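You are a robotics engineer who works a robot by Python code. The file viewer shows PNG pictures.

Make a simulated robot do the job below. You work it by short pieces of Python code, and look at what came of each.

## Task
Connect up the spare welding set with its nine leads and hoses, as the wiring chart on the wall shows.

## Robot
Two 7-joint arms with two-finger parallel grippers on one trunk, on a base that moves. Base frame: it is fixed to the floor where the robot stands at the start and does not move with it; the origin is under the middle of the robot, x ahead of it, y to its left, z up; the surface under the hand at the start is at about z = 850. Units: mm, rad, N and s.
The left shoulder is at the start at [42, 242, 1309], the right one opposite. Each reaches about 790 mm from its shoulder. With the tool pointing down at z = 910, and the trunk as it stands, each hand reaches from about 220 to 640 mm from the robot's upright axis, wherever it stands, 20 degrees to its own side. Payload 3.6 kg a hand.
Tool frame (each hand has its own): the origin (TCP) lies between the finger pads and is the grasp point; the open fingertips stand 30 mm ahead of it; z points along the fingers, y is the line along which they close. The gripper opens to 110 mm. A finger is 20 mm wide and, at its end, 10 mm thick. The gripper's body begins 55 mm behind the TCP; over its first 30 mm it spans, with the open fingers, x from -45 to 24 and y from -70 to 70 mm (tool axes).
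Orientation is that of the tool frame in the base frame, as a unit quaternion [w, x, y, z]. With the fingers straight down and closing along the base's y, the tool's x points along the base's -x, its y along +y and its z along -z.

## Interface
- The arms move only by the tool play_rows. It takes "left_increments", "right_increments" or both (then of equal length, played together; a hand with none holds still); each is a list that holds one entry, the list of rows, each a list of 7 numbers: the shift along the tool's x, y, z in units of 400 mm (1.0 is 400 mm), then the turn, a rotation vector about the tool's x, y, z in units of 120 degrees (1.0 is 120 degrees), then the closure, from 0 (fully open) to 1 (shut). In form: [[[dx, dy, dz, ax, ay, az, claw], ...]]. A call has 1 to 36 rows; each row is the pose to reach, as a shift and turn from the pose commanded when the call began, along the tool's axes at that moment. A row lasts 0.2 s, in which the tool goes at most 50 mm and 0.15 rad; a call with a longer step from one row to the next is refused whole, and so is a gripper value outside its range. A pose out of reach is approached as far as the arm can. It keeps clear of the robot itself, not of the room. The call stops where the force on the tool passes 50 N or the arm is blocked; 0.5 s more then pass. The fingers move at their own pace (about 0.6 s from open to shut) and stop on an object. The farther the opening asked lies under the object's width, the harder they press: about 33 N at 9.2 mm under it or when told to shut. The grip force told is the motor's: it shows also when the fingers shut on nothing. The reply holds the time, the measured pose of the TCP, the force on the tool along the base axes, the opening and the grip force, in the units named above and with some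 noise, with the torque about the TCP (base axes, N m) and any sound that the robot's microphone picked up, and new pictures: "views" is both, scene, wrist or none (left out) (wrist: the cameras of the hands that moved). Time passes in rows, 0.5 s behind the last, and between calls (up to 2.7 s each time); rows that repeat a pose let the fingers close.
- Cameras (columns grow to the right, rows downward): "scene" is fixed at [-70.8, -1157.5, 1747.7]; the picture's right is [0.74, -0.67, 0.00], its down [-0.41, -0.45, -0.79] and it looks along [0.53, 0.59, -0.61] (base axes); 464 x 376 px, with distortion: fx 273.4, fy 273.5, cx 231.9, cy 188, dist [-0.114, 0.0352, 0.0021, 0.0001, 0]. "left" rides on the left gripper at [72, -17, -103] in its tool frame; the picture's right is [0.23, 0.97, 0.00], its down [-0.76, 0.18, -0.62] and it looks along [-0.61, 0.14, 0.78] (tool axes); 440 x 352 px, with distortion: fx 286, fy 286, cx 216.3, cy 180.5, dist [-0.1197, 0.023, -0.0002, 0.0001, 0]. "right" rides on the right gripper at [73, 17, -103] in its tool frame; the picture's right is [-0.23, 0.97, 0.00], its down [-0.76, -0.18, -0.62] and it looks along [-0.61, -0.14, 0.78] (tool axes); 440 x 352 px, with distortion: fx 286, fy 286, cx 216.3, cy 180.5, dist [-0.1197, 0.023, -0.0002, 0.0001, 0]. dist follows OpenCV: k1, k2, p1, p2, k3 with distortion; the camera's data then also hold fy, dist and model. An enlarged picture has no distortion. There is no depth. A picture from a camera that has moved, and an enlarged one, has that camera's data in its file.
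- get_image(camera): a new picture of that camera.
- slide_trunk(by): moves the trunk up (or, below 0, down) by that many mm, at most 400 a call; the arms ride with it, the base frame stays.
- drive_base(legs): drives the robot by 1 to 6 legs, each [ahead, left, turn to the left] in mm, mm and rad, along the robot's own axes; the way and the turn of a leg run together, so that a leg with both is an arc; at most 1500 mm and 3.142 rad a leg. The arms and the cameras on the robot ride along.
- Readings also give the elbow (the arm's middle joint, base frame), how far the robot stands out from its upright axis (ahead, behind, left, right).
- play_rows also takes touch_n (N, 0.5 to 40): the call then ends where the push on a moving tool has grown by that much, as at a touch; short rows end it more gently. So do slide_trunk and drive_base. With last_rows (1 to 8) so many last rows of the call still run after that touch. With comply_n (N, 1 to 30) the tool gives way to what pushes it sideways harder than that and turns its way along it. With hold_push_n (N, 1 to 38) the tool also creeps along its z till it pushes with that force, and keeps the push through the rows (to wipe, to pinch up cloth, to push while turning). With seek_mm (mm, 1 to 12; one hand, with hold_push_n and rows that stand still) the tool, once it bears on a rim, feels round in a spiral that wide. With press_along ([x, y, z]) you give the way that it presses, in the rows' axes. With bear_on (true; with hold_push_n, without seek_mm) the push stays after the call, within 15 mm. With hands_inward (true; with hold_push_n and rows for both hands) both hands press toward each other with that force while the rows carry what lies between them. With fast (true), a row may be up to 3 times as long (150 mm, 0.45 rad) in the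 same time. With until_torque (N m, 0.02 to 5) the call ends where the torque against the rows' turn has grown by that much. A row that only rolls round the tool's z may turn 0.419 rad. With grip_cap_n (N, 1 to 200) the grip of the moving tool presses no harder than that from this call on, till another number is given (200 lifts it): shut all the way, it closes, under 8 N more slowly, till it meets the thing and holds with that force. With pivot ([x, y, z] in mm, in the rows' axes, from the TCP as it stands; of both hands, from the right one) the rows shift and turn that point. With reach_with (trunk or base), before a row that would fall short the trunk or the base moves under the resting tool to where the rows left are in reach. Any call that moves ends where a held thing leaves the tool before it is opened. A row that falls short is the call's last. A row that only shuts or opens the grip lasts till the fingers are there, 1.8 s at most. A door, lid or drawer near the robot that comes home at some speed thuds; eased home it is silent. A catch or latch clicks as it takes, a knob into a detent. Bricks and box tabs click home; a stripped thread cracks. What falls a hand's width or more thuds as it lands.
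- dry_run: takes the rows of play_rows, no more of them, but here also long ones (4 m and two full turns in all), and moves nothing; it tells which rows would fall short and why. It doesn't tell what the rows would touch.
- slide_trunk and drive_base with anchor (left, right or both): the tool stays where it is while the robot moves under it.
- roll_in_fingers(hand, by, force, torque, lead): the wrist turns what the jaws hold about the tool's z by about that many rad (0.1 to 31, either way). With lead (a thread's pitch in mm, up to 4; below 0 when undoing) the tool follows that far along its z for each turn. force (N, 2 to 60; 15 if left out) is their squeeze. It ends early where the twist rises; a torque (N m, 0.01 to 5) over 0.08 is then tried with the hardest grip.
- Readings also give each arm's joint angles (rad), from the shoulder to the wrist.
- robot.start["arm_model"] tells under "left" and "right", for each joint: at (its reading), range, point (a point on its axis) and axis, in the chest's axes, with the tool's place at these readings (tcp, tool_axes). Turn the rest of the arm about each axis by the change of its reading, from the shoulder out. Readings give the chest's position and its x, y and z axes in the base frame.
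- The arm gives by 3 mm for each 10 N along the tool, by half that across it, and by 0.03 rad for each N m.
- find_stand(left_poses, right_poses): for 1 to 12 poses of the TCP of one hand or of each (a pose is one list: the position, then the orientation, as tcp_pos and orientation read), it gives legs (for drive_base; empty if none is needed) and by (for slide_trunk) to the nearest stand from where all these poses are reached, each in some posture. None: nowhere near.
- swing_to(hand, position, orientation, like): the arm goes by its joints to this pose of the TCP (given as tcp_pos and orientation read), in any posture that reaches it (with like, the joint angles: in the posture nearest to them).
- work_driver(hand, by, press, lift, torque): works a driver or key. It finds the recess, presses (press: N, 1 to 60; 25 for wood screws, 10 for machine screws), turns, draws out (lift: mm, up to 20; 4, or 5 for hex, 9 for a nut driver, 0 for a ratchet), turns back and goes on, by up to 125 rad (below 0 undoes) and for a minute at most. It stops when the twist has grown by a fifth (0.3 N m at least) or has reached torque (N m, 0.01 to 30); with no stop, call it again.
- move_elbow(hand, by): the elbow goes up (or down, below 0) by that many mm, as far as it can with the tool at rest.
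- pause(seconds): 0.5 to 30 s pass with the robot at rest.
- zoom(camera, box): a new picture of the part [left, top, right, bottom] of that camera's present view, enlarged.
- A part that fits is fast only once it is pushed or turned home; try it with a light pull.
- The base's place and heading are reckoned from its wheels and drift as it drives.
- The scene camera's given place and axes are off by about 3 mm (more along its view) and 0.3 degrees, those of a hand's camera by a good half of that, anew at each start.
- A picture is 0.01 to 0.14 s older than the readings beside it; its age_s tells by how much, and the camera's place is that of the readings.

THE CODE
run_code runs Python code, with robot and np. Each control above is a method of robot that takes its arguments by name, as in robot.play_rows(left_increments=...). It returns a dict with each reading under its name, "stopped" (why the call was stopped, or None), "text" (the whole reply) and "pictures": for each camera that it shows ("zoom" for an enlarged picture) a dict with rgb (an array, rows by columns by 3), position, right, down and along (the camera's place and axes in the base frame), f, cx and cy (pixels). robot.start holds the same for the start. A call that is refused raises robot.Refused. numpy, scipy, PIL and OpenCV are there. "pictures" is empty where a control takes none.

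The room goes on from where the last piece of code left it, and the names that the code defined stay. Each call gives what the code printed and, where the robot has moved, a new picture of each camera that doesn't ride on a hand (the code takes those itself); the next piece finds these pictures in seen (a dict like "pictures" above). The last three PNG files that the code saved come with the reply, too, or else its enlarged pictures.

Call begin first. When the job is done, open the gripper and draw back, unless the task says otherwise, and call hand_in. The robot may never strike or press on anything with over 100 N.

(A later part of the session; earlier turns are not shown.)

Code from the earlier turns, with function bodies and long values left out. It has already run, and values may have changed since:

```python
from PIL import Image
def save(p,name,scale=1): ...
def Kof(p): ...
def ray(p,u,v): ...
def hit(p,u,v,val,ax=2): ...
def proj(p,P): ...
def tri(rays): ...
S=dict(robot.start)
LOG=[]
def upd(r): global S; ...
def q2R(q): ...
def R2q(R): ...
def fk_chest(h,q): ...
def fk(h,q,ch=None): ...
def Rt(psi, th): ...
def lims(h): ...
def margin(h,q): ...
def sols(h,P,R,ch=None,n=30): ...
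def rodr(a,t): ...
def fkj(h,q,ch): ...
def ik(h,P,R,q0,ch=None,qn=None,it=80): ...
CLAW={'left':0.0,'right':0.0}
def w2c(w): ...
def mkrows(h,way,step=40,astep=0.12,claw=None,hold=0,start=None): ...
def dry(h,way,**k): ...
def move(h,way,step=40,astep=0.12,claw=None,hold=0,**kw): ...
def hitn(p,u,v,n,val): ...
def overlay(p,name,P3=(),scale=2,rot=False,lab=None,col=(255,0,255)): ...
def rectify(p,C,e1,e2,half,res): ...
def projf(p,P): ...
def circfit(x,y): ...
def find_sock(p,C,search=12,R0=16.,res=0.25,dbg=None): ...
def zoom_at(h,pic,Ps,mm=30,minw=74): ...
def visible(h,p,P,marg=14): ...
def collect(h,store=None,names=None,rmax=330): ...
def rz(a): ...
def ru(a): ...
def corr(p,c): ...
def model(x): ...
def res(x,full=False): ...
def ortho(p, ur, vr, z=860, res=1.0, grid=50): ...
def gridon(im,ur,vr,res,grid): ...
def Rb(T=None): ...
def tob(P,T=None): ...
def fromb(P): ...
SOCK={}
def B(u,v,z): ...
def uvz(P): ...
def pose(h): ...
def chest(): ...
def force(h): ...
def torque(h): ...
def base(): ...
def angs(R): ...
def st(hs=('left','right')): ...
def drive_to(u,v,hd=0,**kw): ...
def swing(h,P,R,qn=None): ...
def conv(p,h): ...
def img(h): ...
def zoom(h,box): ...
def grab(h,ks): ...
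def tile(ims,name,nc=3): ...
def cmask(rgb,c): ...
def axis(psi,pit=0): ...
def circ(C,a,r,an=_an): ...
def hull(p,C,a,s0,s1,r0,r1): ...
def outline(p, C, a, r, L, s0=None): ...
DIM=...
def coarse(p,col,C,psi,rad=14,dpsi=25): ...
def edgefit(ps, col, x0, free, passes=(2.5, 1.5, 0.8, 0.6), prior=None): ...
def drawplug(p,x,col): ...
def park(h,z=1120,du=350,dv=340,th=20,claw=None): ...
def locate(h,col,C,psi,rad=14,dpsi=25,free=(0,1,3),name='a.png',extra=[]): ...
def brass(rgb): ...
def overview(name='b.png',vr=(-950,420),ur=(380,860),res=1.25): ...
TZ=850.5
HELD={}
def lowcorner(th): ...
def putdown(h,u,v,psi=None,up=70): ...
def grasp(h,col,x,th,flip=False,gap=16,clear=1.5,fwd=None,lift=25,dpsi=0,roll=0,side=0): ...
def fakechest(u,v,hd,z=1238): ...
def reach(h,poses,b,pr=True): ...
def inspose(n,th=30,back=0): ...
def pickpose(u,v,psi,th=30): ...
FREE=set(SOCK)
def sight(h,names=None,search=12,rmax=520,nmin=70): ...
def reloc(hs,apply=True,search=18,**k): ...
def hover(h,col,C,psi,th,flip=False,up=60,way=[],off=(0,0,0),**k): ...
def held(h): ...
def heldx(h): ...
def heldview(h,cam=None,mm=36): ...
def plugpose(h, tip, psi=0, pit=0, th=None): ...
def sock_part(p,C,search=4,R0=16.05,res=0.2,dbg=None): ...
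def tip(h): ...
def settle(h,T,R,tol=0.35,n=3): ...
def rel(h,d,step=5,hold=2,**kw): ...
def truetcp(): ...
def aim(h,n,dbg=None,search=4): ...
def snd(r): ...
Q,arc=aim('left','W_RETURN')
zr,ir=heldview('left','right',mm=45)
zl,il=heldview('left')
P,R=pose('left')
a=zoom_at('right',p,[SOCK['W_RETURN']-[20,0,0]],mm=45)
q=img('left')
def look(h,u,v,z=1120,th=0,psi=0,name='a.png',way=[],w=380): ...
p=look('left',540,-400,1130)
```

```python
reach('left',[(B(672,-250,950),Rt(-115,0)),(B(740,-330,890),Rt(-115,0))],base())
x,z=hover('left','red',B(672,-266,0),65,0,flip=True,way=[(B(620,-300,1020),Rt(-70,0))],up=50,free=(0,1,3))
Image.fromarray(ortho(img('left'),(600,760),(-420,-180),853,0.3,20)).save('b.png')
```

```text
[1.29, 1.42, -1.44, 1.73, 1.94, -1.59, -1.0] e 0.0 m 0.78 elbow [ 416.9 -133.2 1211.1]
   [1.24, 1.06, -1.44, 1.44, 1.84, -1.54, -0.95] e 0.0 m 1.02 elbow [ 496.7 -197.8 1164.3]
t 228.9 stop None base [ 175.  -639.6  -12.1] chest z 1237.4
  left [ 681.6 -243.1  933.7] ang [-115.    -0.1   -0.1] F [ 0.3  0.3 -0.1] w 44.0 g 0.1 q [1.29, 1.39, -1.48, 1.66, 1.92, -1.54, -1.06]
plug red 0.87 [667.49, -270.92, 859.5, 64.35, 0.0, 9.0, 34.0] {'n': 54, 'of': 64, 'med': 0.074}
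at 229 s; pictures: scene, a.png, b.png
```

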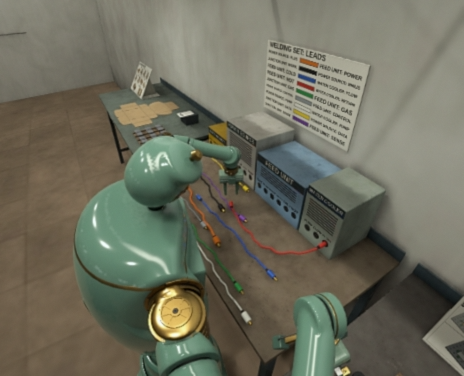

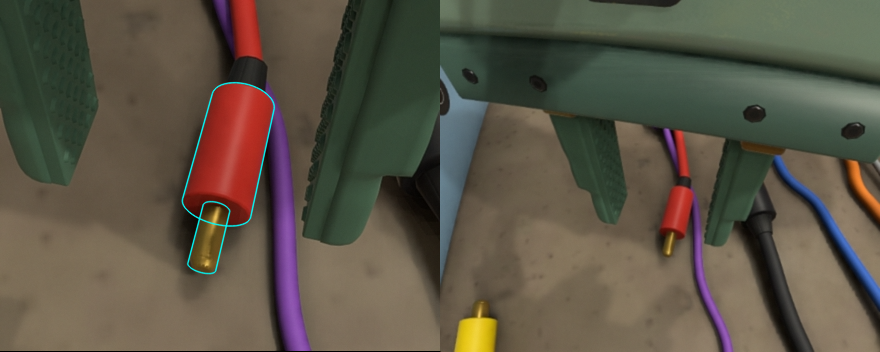

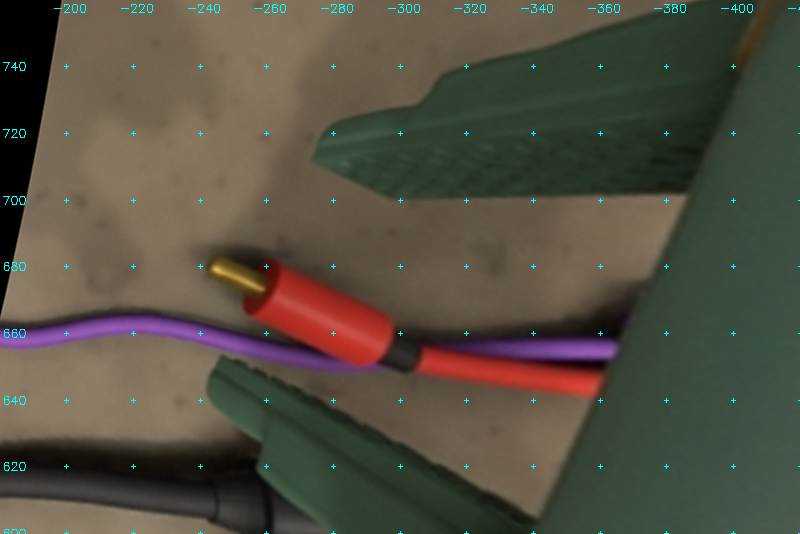

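```python
grasp('left','red',x,0,flip=True,gap=9,clear=1.8,roll=-8,lift=35)
a=img('left')['rgb'][::-1,::-1]; Image.fromarray(a).resize((880,704)).save('a.png')
```

```text
grasp at [ 669.4 -273.2  886.5] aim [ 670.3 -272.3  885.3] w 16.5 F [ 1.3 -0.2  0.8] c [ 1.1  0.  27.1]
t 233.8 stop None base [ 175.  -639.6  -12.1] chest z 1236.1
  left [ 668.4 -273.8  921.3] ang [-115.6   -0.2   -7.8] F [-0.2 -0.4 -0.4] w 16.5 g 33.5 q [1.35, 1.3, -1.57, 1.68, 1.97, -1.68, -0.9]
at 234 s; pictures: scene, a.png
```

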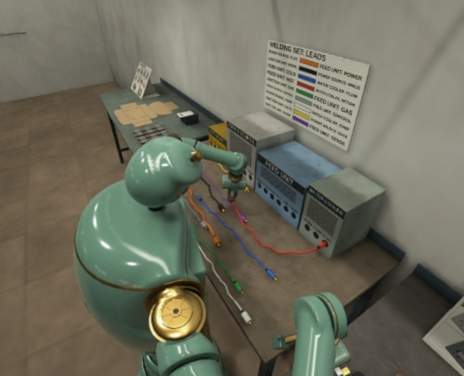

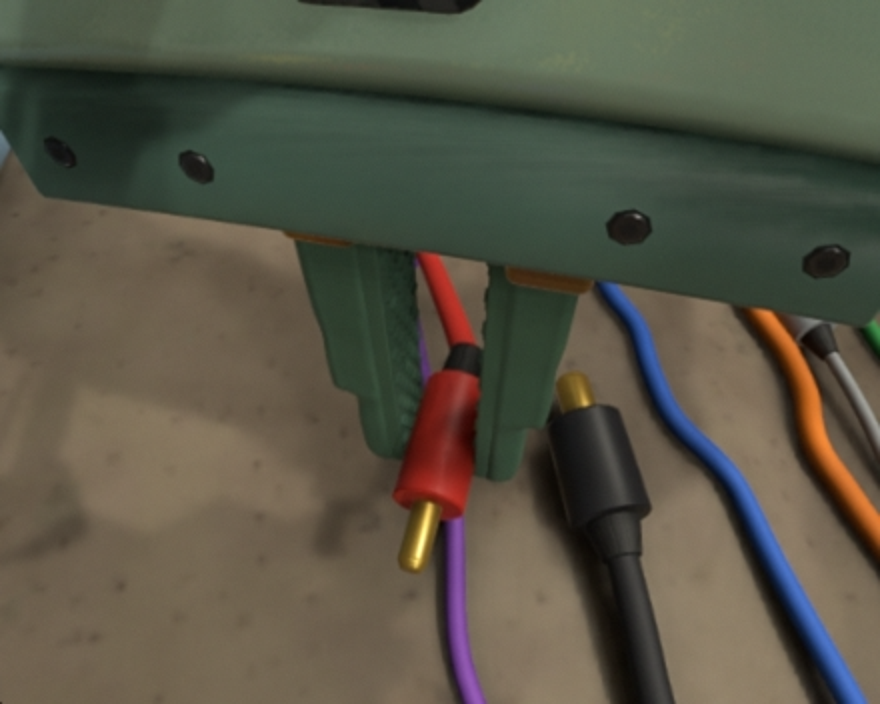

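```python
way=[(B(700,-320,950),Rt(-120,0)),(B(705,-450,940),Rt(-140,0))]
print(dry('left',way)); move('left',way,step=20)
putdown('left',705,-470,psi=-140,up=80)
x,z=hover('left','red',B(705,-470,0),40,30,way=[(B(680,-450,990),Rt(-60,10))],dpsi=35,rad=20)
```

```text
every row is in reach
put down, F [ 0.1  0.2 -1. ]
t 246.0 stop None base [ 175.  -639.6  -12.1] chest z 1237.3
  left [ 677.  -496.   943.4] ang [40.  30.3 -0. ] F [-0.3  0.6 -0.2] w 43.2 g 0.1 q [1.52, 0.74, -1.82, 2.01, 1.57, -2.01, 2.95]
plug red 0.0 [693.65, -489.53, 859.5, 5.0, 0.0, 9.0, 34.0] {'n': 0, 'of': 64, 'med': 9}
at 246 s; pictures: scene, a.png
```

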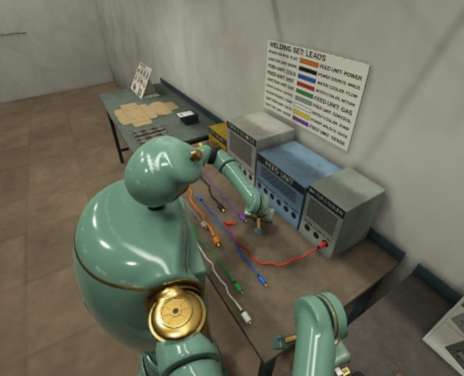

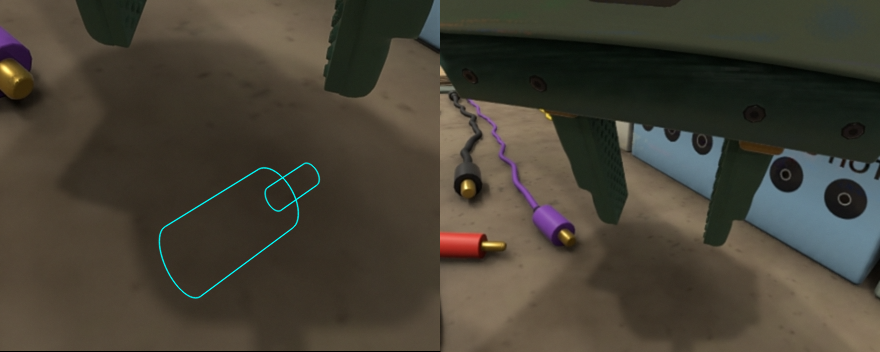

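```python
for l in LOG[-6:]: print([x for x in l.split('\n') if x.startswith(('left_ft','heard','left_grip_w','t:'))])
p=look('left',500,-480,1130,way=[(B(640,-490,1020),Rt(10,20))])
save(p,'b.png',2)
```

```text
['t: 236.5', 'left_ft_force: [1.0, -0.3, -1.1]', 'left_grip_width: 16.5']
['t: 237.3', 'left_ft_force: [1.1, 0.3, -0.5]', 'left_grip_width: 16.5']
['t: 238.1', 'left_ft_force: [0.1, 0.2, -1.0]', 'left_grip_width: 16.5']
['t: 238.9', 'left_ft_force: [0.7, 0.4, 0.6]', 'left_grip_width: 31.5']
['t: 240.1', 'left_ft_force: [-0.4, -0.3, 0.1]', 'left_grip_width: 31.6']
['t: 246.0', 'left_ft_force: [-0.2, 0.6, -0.2]', 'left_grip_width: 43.2']
at 249 s; pictures: scene, a.png, b.png
```

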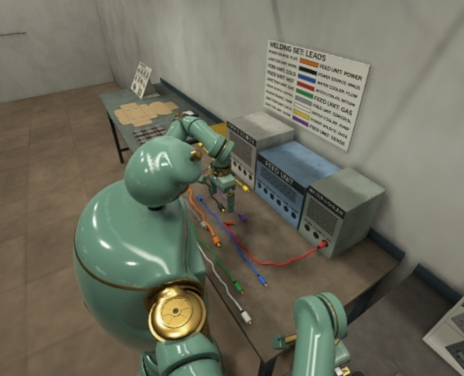

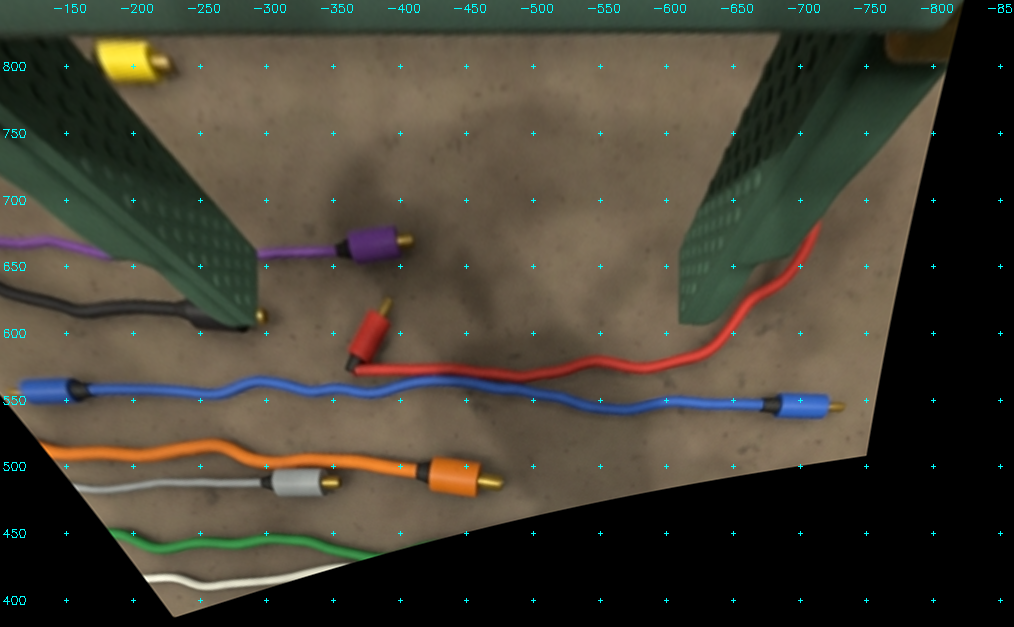

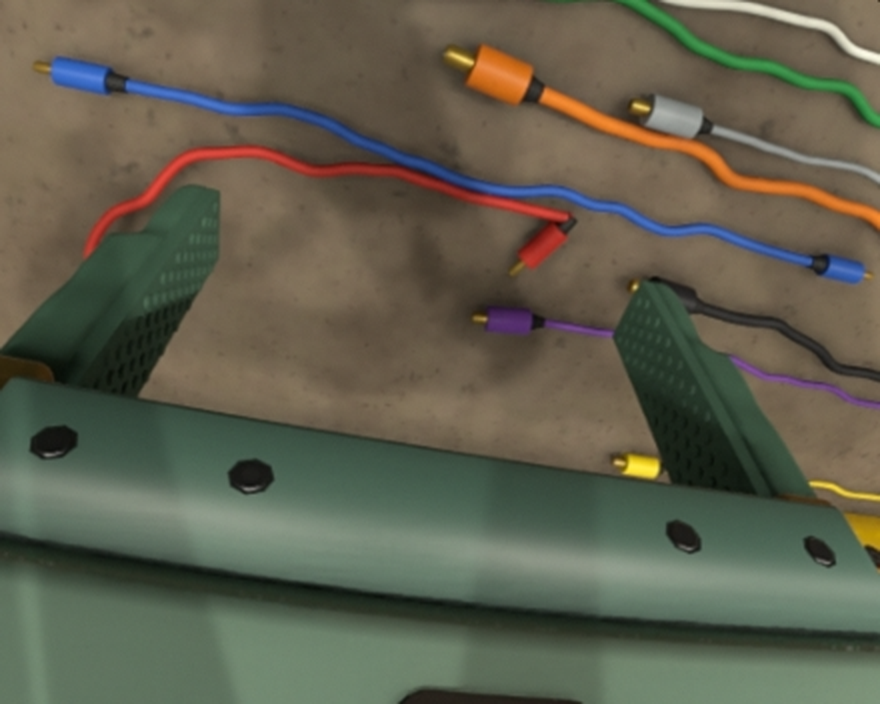

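```python
x,z=hover('left','red',B(597,-377,0),-28,30,dpsi=20,rad=14)
Image.fromarray(ortho(img('left'),(540,680),(-460,-300),854,0.25,20)).save('b.png')
```

```text
>> left hand out of reach, approached as far as the arm can: row 1 (row 1: joint 4 at its end (1 is at the shoulder); short by 40.0 mm and 0.122 rad)
t 249.5 stop None base [ 175.  -639.6  -12.1] chest z 1237.3
  left [ 501.2 -480.6 1131.9] ang [-0.  -0.3 -0. ] F [-0.1 -0.4  0.3] w 44.2 g 0.1 q [2.03, 1.09, -1.56, 2.51, 2.59, -1.99, 2.3]
plug red 0.71 [597.78, -375.48, 859.5, -27.72, 0.0, 9.0, 34.0] {'n': 36, 'of': 64, 'med': 0.058}
at 250 s; pictures: scene, a.png, b.png
```

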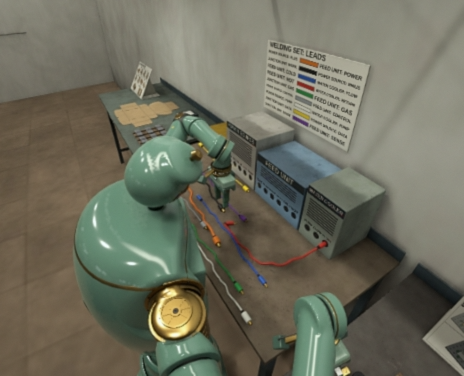

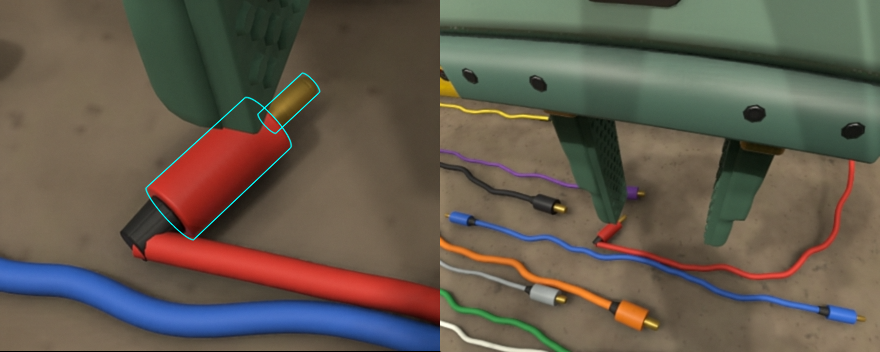

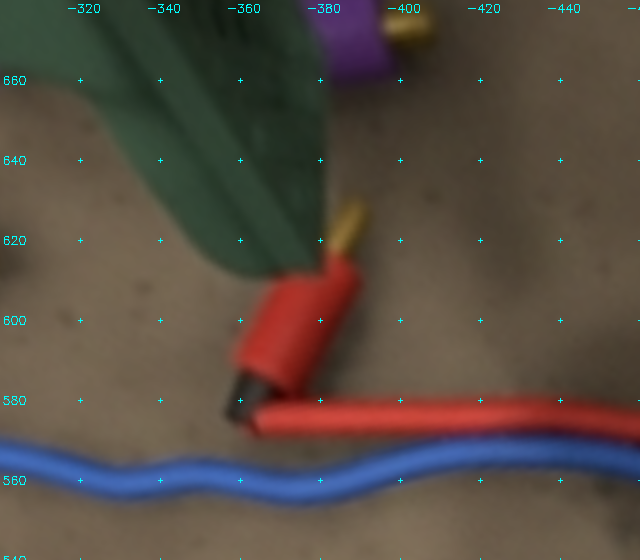

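```python
class Short(Exception): pass
def move(h,way,step=40,astep=0.12,claw=None,hold=0,ok=False,**kw):
    if claw is not None: CLAW[h]=claw
    rows=mkrows(h,way,step,astep,None,hold)
    assert len(rows)<=36,len(rows)
    r=upd(robot.play_rows(**{h+'_increments':[rows]},**kw)); LOG.append(r['text'])
    ex=snd(r)+[l for l in r['text'].split('\n') if 'out of reach' in l and l.startswith(('left','right'))]
    for l in ex:
        if 'as much as was asked' not in l: print('  >>',l)
    if not ok and ('out of reach' in r['text'] or (r['stopped'] and 'as much as was asked' not in r['stopped'])): st(h); raise Short(r['stopped'])
    return r
Ph=B(597,-375,943)-axis(-28)*40
reach('left',[(B(560,-440,1060),Rt(-10,10)),(Ph,Rt(-28,30)),pickpose(597,-375,-28),inspose('F_HOT',back=60)],base())
print(dry('left',[(B(560,-460,1090),Rt(0,0)),(B(580,-400,1000),Rt(-20,15)),(Ph,Rt(-28,30))]))
```

```text
[1.52, 1.28, -1.36, 2.49, 2.06, -1.94, 1.87] e 2.3 m 0.02 elbow [ 456.3 -154.6 1224.7]
   [1.12, 1.73, -1.66, 2.46, 0.9, -0.82, 1.04] e 0.0 m 0.05 elbow [ 328.6 -105.5 1245.6]
   [1.04, 1.53, -1.7, 2.29, 0.68, -0.77, 1.19] e 0.0 m 0.23 elbow [ 377.3 -117.7 1209.1]
   [1.28, 0.79, -1.5, 1.86, 1.2, -1.58, 1.85] e 0.0 m 0.65 elbow [ 542.6 -264.7 1146.3]
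every row is in reach
at 250 s; pictures: scene
```

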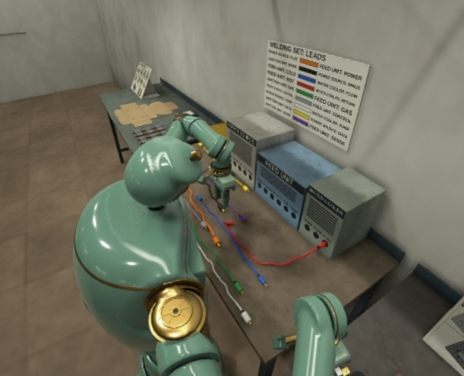

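```python
x,z=hover('left','red',B(597.8,-375.5,0),-28,30,dpsi=15,rad=10,way=[(B(560,-460,1090),Rt(0,0)),(B(580,-400,1000),Rt(-20,15))])
Image.fromarray(ortho(img('left'),(540,680),(-460,-300),854,0.25,20)).save('b.png')
```

```text
t 251.9 stop None base [ 175.  -639.6  -12.1] chest z 1237.3
  left [ 562.5 -356.3  943.3] ang [-28.2  29.9  -0.1] F [-0.6 -0.4 -0.5] w 44.2 g 0.1 q [1.26, 1.74, -1.78, 2.47, 0.91, -0.84, 1.02]
plug red 0.62 [595.47, -377.13, 859.5, -28.03, 0.0, 9.0, 34.0] {'n': 43, 'of': 64, 'med': 0.056}
at 252 s; pictures: scene, a.png, b.png
```

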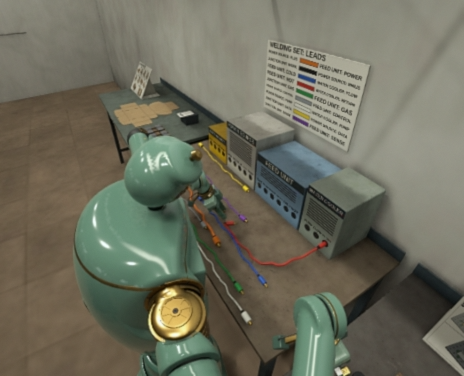

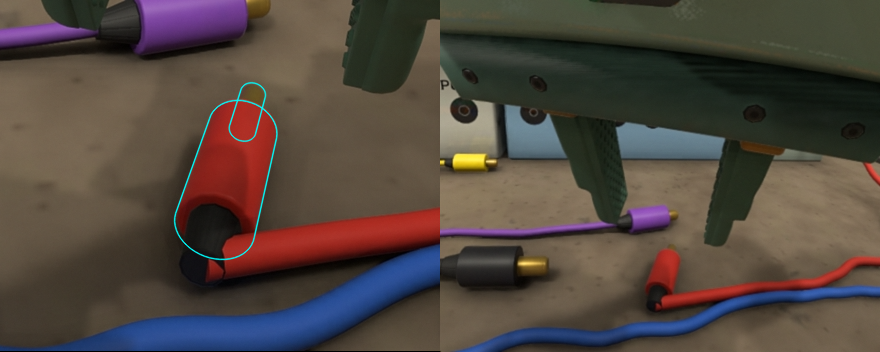

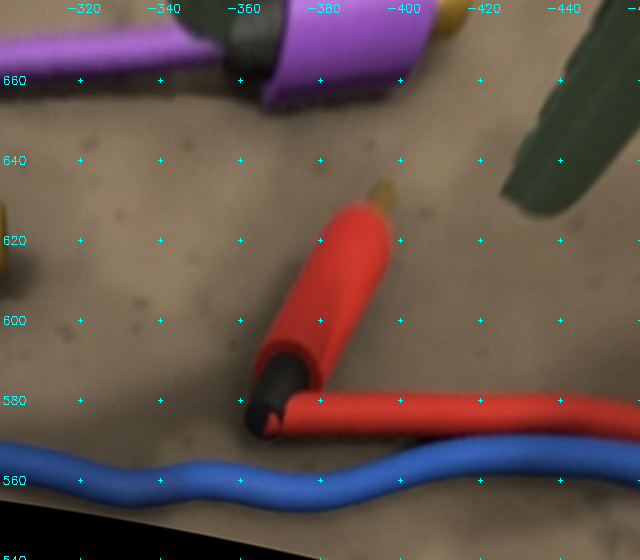

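```python
grasp('left','red',x,30,gap=11,clear=1.2,fwd=11.5,dpsi=5,lift=0)
z0,i0=heldview('left',mm=45)
P,R=pose('left'); move('left',[(P+[0,0,55],None)],step=12,hold=1); z1,i1=heldview('left',mm=45)
move('left',[(B(690,-470,945),Rt(0,30))],step=15,hold=2); st('left'); print(torque('left').round(3).tolist())
z2,i2=heldview('left',mm=45); p=img('left')
tile([i[::-1,::-1] for i in(i0,i1,i2,p['rgb'])],'a.png',2)
```

```text
grasp at [ 584.8 -373.   882.8] aim [ 584.9 -372.6  882.7] w 16.7 F [0.1 0.3 1.7] c [ 1.8  0.  25.9]
t 255.7 stop None base [ 175.  -639.6  -12.1] chest z 1237.3
  left [ 584.8 -373.   882.8] ang [-22.9  30.    0.2] F [0.1 0.3 1.7] w 16.7 g 32.9 q [1.18, 1.5, -1.86, 2.32, 0.62, -0.88, 1.39]
t 259.6 stop None base [ 175.  -639.6  -12.1] chest z 1236.8
  left [ 689.2 -470.7  945.1] ang [-0.1 30.  -0.5] F [-0.7  1.1  0.3] w 16.7 g 32.7 q [1.44, 1.04, -1.74, 2.14, 1.15, -1.49, 1.96]
[-0.037, 0.033, 0.01]
at 260 s; pictures: scene, a.png
```

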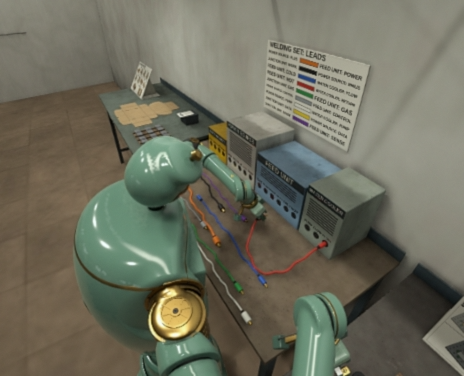

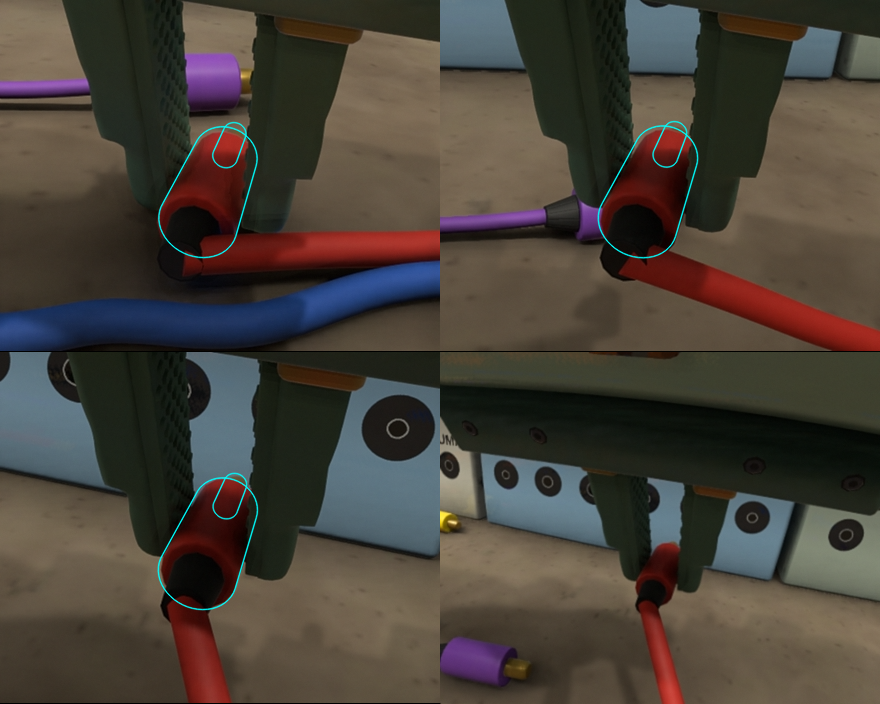

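```python
DONE={}
def approach(h,n,way=[],back=22,step=20):
    T,R=plugpose(h,SOCK[n]+[-back,0,0]); move(h,way+[(T+[-25,0,3],R),(T,R)],step=step,astep=0.1,hold=3)
    dbg=[]; Q,arc=aim(h,n,dbg,search=6); z,i=heldview(h); st(h); print('socket',Q-SOCK[n],'arc',arc,'tip',tip(h)-Q)
    tile([i[::-1,::-1],img(h)['rgb'][::-1,::-1],dbg[0]],'a.png',3); return Q
def insert(h,n,Q,fmax=24,bias=(0,0)):
    H=HELD[h]; lp=DIM[H['col']][3]; heard=[]; Q=Q+[0,bias[0],bias[1]]
    T,R=plugpose(h,Q+[-6,0,0]); move(h,[(T,R)],step=4,hold=2)
    e=Q-tip(h); print('before',-e)
    f0=force(h); ok=False; first=True
    for i in range(30):
        d=tip(h)-Q; f=force(h)-f0
        if f[0]<-fmax or (f[0]<-19 and d[0]>lp-1.2 and heard): ok=d[0]>lp-2.5; break
        if f[0]<-9 and d[0]<3: print('on the rim?'); break
        if d[0]<0: lat=np.clip(-d[1:]*(0.7 if first else 0.4),-1.5,1.5)*(np.abs(d[1:])>0.5)
        else: lat=np.clip(f[1:]*0.15,-0.7,0.7)*(np.abs(f[1:])>2)
        first=False
        r=rel(h,[3 if d[0]<-4 else 2 if f[0]>-14 else 1.5,lat[0],lat[1]],step=1,hold=2); heard+=[l for l in snd(r) if 'heard' in l]
        print('   ',(tip(h)-Q).round(1),force(h)-f0)
    print('seated' if ok else 'NOT seated',heard); return ok and bool(heard)
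def release(h,n,gap=11,pull=4):
    H=HELD[h]; d0=tip(h)[0]
    for i in range(14):
        f=force(h); rel(h,[-3 if f[0]<-10 else -2 if f[0]<-3 else -1,0,0],step=1.5,hold=2); f=force(h)
        if f[0]>pull or d0-tip(h)[0]>3: break
    mv=d0-tip(h)[0]; print('pull',f,'came back by %.1f'%mv)
    if mv>1.8: print('LOOSE'); return False
    rel(h,[1.3,0,0],step=1.5)
    move(h,[(None,None)],claw=w2c(2*DIM[H['col']][0]+gap),hold=2); print('open',force(h),S[h+'_grip_width'])
    P,R=pose(h); move(h,[(P-R[:,2]*25+[-2,0,0],None),(P-R[:,2]*70+[-15,0,0],None)],step=10,hold=1); HELD.pop(h); FREE.discard(n); DONE[n]=H['col']; st(h)
    q=img(h); z=zoom_at(h,q,[SOCK[n]-[20,0,0]],mm=50); tile([z['rgb'][::-1,::-1],q['rgb'][::-1,::-1]],'b.png',2); return True
DONE['W_RETURN']='red'
Q=approach('left','F_HOT')
```

```text
t 261.8 stop None base [ 175.  -639.6  -12.1] chest z 1236.8
  left [ 767.4 -531.5  938.9] ang [-0.  30.3  0.2] F [ 0.3  0.3 -1.3] w 16.7 g 33.0 q [1.44, 0.76, -1.68, 1.77, 1.23, -1.44, 1.83]
socket [ 0.  1. -0.] arc 142 tip [-22.5  -1.8  -0.2]
at 262 s; pictures: scene, a.png
```

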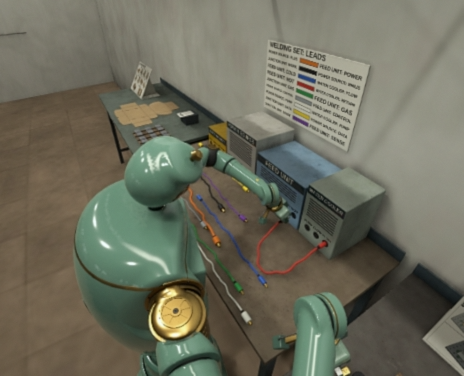

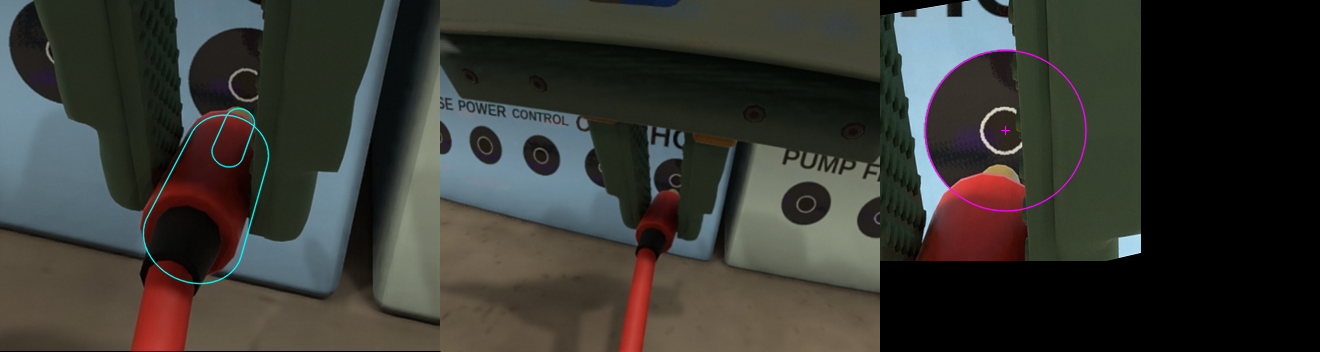

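```python
if insert('left','F_HOT',Q): release('left','F_HOT')
```

```text
before [-4.5 -1.2  0.5]
    [-2.5  1.  -0.1] [-0.4 -0.7 -0.2]
    [-0.1  1.  -0.8] [0.5 0.5 0.8]
    [ 1.8 -0.8  0.1] [-0.5  0.4 -0.7]
    [ 4.5  0.5 -0.2] [-0.7 -0.1 -0.4]
    [4.9 0.3 0.6] [-2.9 -0.7 -1.3]
    [ 6.5  0.  -0.6] [-4.6 -0.7 -1.8]
    [6.6 0.7 0. ] [-6.4  0.9 -1.8]
    [11.2 -0.1 -1.2] [-4.3 -0.3 -1.1]
    [12.   0.2 -0.7] [-6.6  1.6 -1.3]
    [12.   0.3 -0.3] [-10.3   1.6  -0.6]
    [12.4 -1.1 -1.3] [-12.7   1.2  -1.2]
    [13.   1.1 -0.8] [-15.2   0.7  -1.1]
  >> heard: snap
    [16.5  0.8 -0.8] [-12.4   0.8  -1.9]
    [17.2  0.  -0. ] [-12.5   1.8  -2. ]
    [17.2 -0.1 -0.1] [-19.6   1.9  -1.1]
seated ['heard: snap']
pull [ 4.6 -0.9 -2.5] came back by -0.0
open [-0.1 -0.3  0.3] 28.6
t 285.0 stop None base [ 175.  -639.6  -12.1] chest z 1240.5
  left [ 756.3 -528.2 1000. ] ang [-0.1 29.6 -0.4] F [-0.  -0.3  0.4] w 28.6 g 0.1 q [1.56, 0.81, -1.65, 1.88, 1.39, -1.56, 1.86]
at 285 s; pictures: scene, b.png
```

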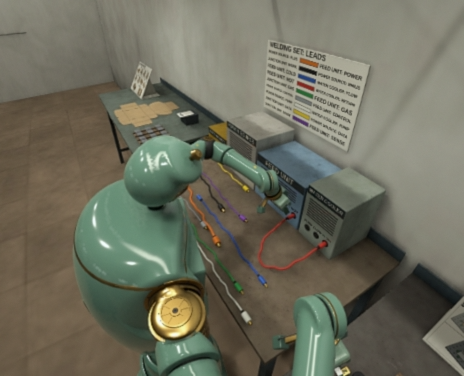

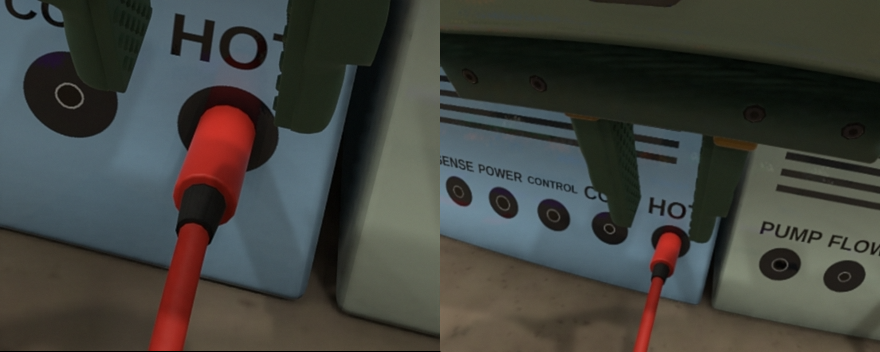

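```python
reach('left',[pickpose(545,-700,-90),inspose('W_FLOW')],base())
x,z=hover('left','blue',B(545,-700,0),-90,30,way=[(B(660,-560,1020),Rt(-30,30))])
```

```text
[1.13, 0.63, -1.6, 2.03, 1.27, -1.09, 0.38] e 0.0 m 0.49 elbow [ 540.9 -305.7 1096.1]
   [1.34, 0.3, -1.48, 1.3, 1.22, -1.56, 1.76] e 0.0 m 0.70 elbow [ 580.7 -412.8 1138.7]
t 288.3 stop None base [ 175.  -639.6  -12.1] chest z 1240.2
  left [ 547.1 -661.3  943.6] ang [-89.8  29.6   0.2] F [-1.4 -0.2  0. ] w 43.6 g 0.0 q [1.41, 0.72, -1.74, 2.18, 1.38, -1.05, 0.48]
plug blue 0.66 [544.1, -699.72, 859.5, -91.04, 0.0, 9.0, 34.0] {'n': 40, 'of': 64, 'med': 0.146}
at 288 s; pictures: scene, a.png
```

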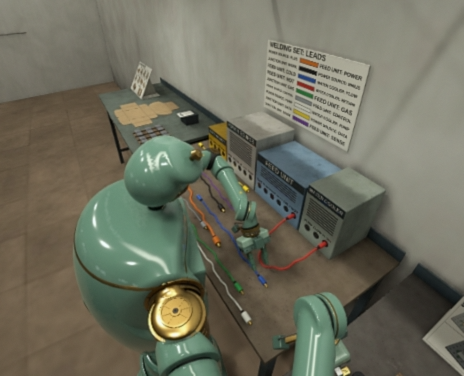

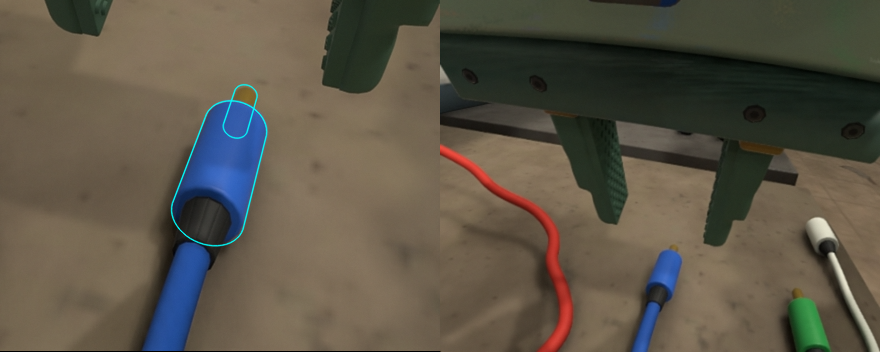

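```python
grasp('left','blue',x,30,gap=16,clear=1.2,fwd=13,lift=30)
move('left',[(B(548,-800,935),Rt(-90,30)),(B(600,-760,1020),Rt(-50,30))],step=20)
Q=approach('left','W_FLOW',way=[(B(700,-680,1000),Rt(0,30))])
```

```text
grasp at [ 543.9 -686.9  883.5] aim [ 544.3 -686.7  882.7] w 16.1 F [0.1 0.6 0.1] c [ 1.   0.  27.2]
t 292.9 stop None base [ 175.  -639.6  -12.1] chest z 1240.2
  left [ 543.4 -686.3  912.5] ang [-91.2  30.2   0.2] F [ 1.   0.8 -0.3] w 16.1 g 33.3 q [1.33, 0.63, -1.75, 2.09, 1.31, -1.02, 0.45]
t 300.0 stop None base [ 175.  -639.6  -12.1] chest z 1236.3
  left [ 768.9 -671.2  940.2] ang [-0.2 30.4  0.3] F [ 0.   0.3 -0.1] w 16.1 g 32.9 q [1.52, 0.34, -1.76, 1.49, 1.32, -1.5, 1.98]
socket [ 0.  -0.4 -0.6] arc 136 tip [-19.6  -0.7   1. ]
at 300 s; pictures: scene, a.png
```

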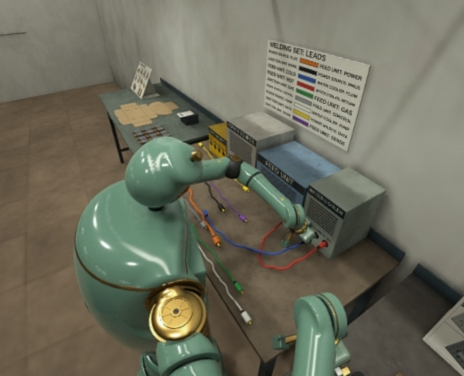

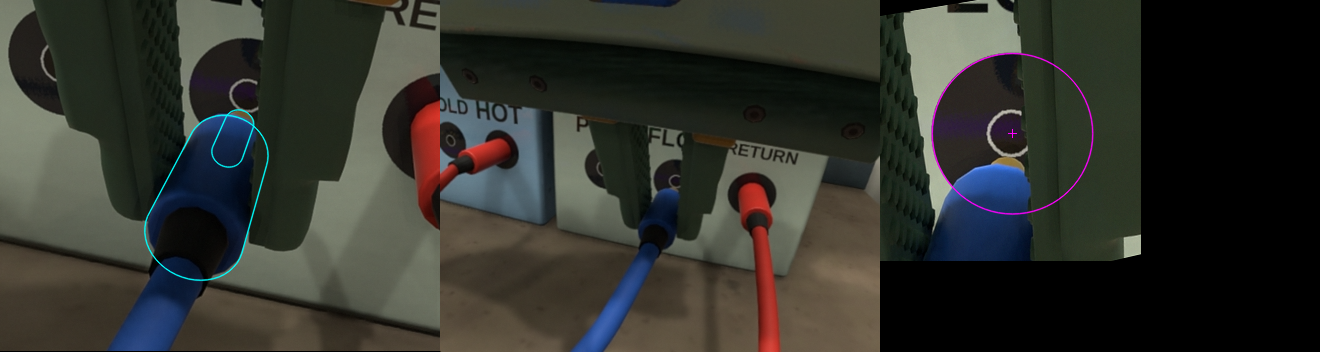

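```python
if insert('left','W_FLOW',Q):
    release('left','W_FLOW')
    p=look('left',560,-400,1100,way=[(B(680,-600,1060),Rt(0,15))])
```

```text
before [-7.1  0.2  0.6]
    [-3.4  0.6 -0.9] [ 0.7  0.6 -1.1]
    [-1.9 -0.4 -0.1] [ 0.7  0.4 -0.3]
    [-0.4  0.4  0.8] [ 1.4 -0.   0.6]
    [ 3.2  1.1 -0.5] [ 1.  -0.4 -1.1]
    [ 3.1  0.3 -0.9] [-1.1  3.  -1.4]
    [ 4.   0.8 -0.8] [-1.8  1.9 -1.1]
    [ 4.7 -0.7 -1. ] [-4.6  2.8 -0.4]
    [ 7.5  0.4 -1.3] [-4.   2.7 -0.9]
    [8.9 0.4 0.6] [-5.9  1.8 -0.8]
    [10.1  0.7 -1.6] [-8.6  1.  -0.9]
    [11.5  0.1 -0.4] [-10.    3.9  -0.8]
    [10.8  1.1 -0.7] [-11.6   1.9  -1.9]
    [13.5  0.  -1.1] [-9.6  1.9 -0.9]
  >> heard: snap
    [16.3  1.1 -1.4] [-12.7   2.3  -0.9]
    [16.4  1.1 -1.5] [-17.9   2.2   0. ]
    [16.4  1.1 -1.5] [-18.4   1.6   0.2]
    [16.6  1.  -1.6] [-22.6   3.   -1.1]
seated ['heard: snap']
pull [ 5.3 -3.1 -2.4] came back by -0.1
open [-0.   0.1 -0.5] 29.2
t 328.4 stop None base [ 175.  -639.6  -12.1] chest z 1238.3
  left [ 753.2 -667.9 1000.2] ang [-0.3 30.3 -0.1] F [ 0.4  0.7 -0.9] w 29.2 g 0.0 q [1.62, 0.39, -1.73, 1.62, 1.46, -1.63, 2.05]
at 331 s; pictures: scene, b.png, a.png
```

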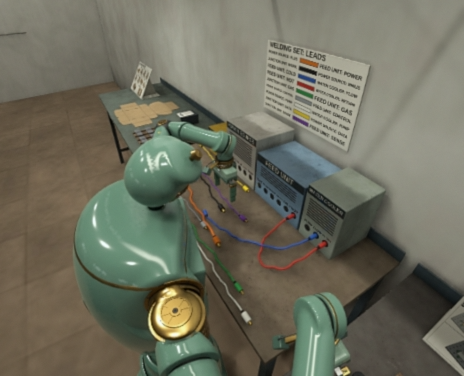

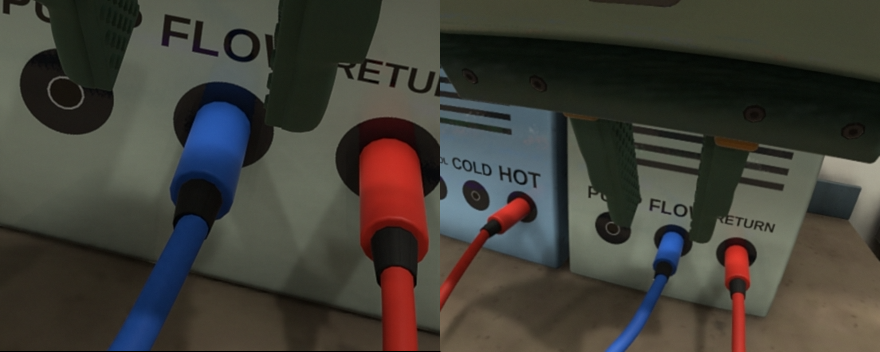

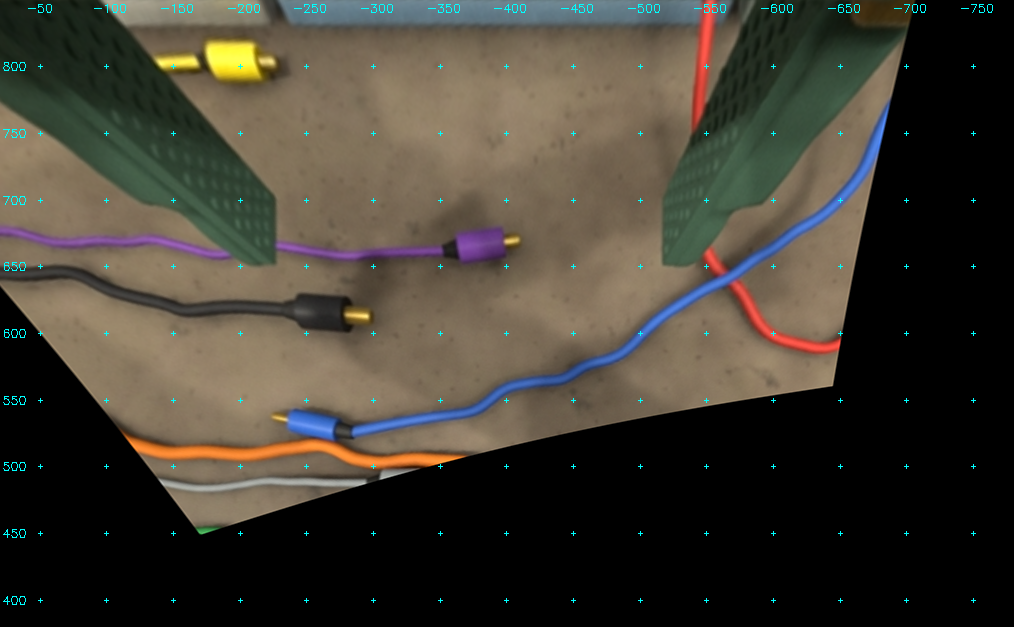

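```python
CR={'red':4,'blue':4,'green':4,'black':5,'orange':5,'yellow':3,'purple':3,'grey':3,'white':4}
def cablefit(p,col,C,rad=22,zc=None):
    res=0.4; zc=TZ+CR[col] if zc is None else zc
    im=ortho(p,(C[0]-rad,C[0]+rad),(C[1]-rad,C[1]+rad),zc,res,0); m=cmask(im,col); yy,xx=np.nonzero(m>0.5)
    P=np.c_[C[0]+rad-yy*res,C[1]+rad-xx*res]; P=P[np.linalg.norm(P-np.array(C[:2]),axis=1)<rad]
    c=P.mean(0); w,vv=np.linalg.eigh(np.cov((P-c).T)); d=vv[:,1]; c=c+d*((np.array(C[:2])-c)@d)
    return B(c[0],c[1],zc),np.degrees(np.arctan2(d[1],d[0])),np.sqrt(12*w[0])
def near(a,ref,per=180): return ref+(a-ref+per/2)%per-per/2
def cablegrab(h,col,C,psi,gap=10,way=[],clear=1.0,th=0):
    move(h,way+[(B(C[0],C[1],935)-axis(psi)*25,Rt(psi,th))],claw=w2c(40),hold=2); p=img(h)
    Cc,ps,w=cablefit(p,col,C); ps=near(ps,psi); print('cable',Cc,ps,w); R=Rt(ps,th); T=B(Cc[0],Cc[1],TZ+lowcorner(th)+clear)
    move(h,[(T+[0,0,25],R)],step=20,claw=w2c(2*CR[col]+gap),hold=1); move(h,[(T+[0,0,6],R)],step=10,hold=1); r=move(h,[(T,R)],step=2,touch_n=4)
    if r['stopped']: print('touched',pose(h)[0]); rel(h,[0,0,1],hold=0)
    move(h,[(None,None)],claw=w2c(max(0,2*CR[col]-6)),hold=2); st(h); return p
p=cablegrab('left','blue',(538,-345),-80,way=[(B(580,-380,1030),Rt(-40,0))])
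rel('left',[0,0,6],step=6,hold=0); rel('left',[42,-15,0],step=8,hold=1); rel('left',[0,0,-5],step=5,hold=1)
move('left',[(None,None)],claw=w2c(22),hold=2); rel('left',[0,0,60],step=20)
move('left',[(B(575,-215,985),Rt(-90,0))],claw=0,hold=2); p=img('left'); save(p,'b.png',2)
Image.fromarray(ortho(p,(470,700),(-480,-180),858,0.4,50)).save('a.png')
```

```text
cable [ 536.3 -345.2  854.5] -81.45887659420896 7.428664964753555
t 338.9 stop None base [ 175.  -639.6  -12.1] chest z 1238.1
  left [ 537.2 -343.5  880.9] ang [-81.5  -0.4  -0.1] F [-0.2 -0.  -0.1] w 6.7 g 33.8 q [1.35, 1.46, -1.88, 2.26, 1.48, -1.33, 0.08]
at 346 s; pictures: scene, b.png, a.png
```

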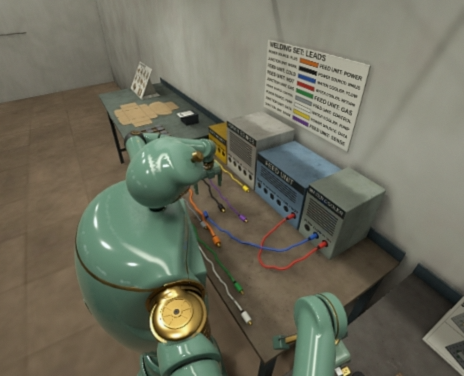

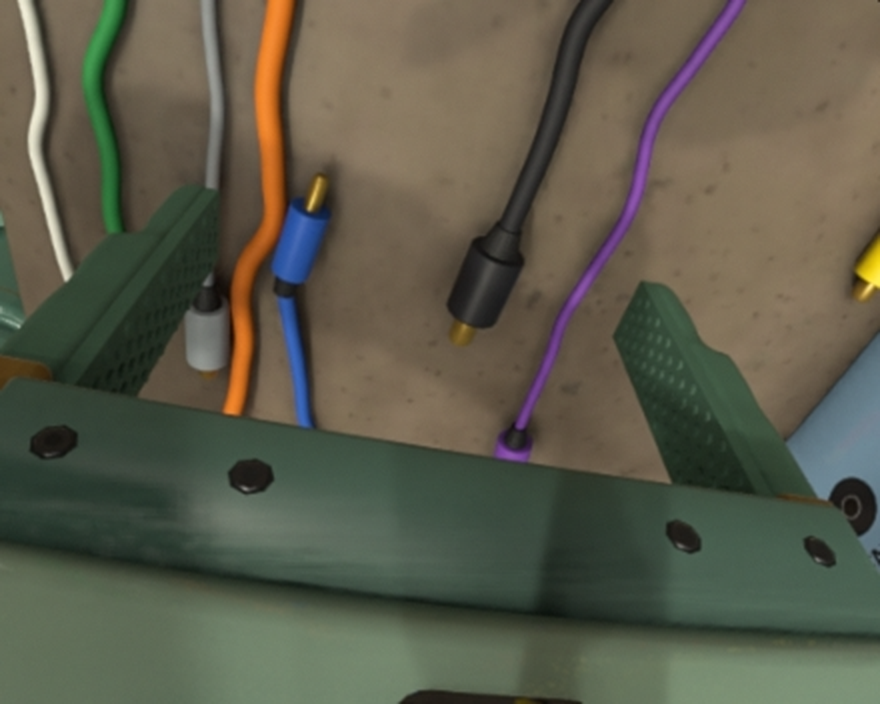

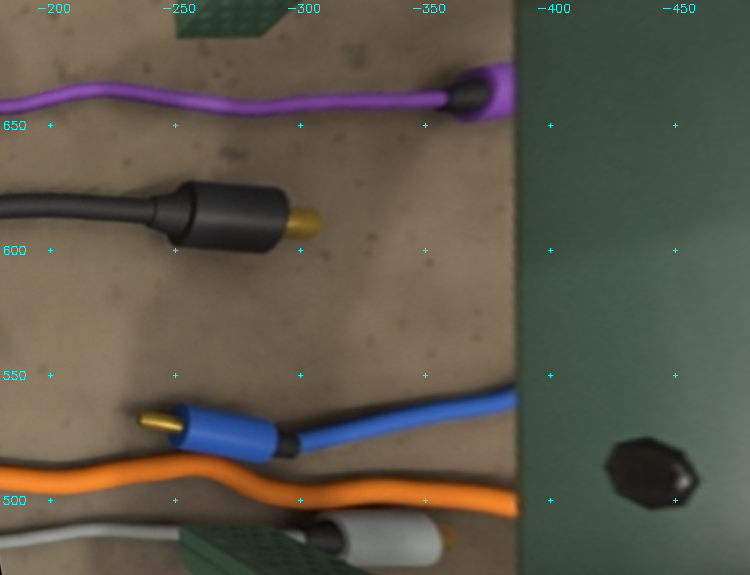

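```python
x,z=hover('left','blue',B(527,-271,0),78,0,flip=True,up=45,rad=12)
Image.fromarray(ortho(img('left'),(480,580),(-330,-200),858,0.16,20)).save('b.png')
```

```text
t 346.5 stop None base [ 175.  -639.6  -12.1] chest z 1234.7
  left [ 531.1 -245.3  927.2] ang [-102.4    0.1   -0.1] F [0.6 0.5 0.4] w 44.1 g 0.1 q [1.55, 1.8, -1.89, 2.22, 1.72, -1.42, -0.7]
plug blue 0.87 [528.19, -267.42, 859.5, 79.42, 0.0, 9.0, 34.0] {'n': 50, 'of': 64, 'med': 0.085}
at 347 s; pictures: scene, a.png, b.png
```

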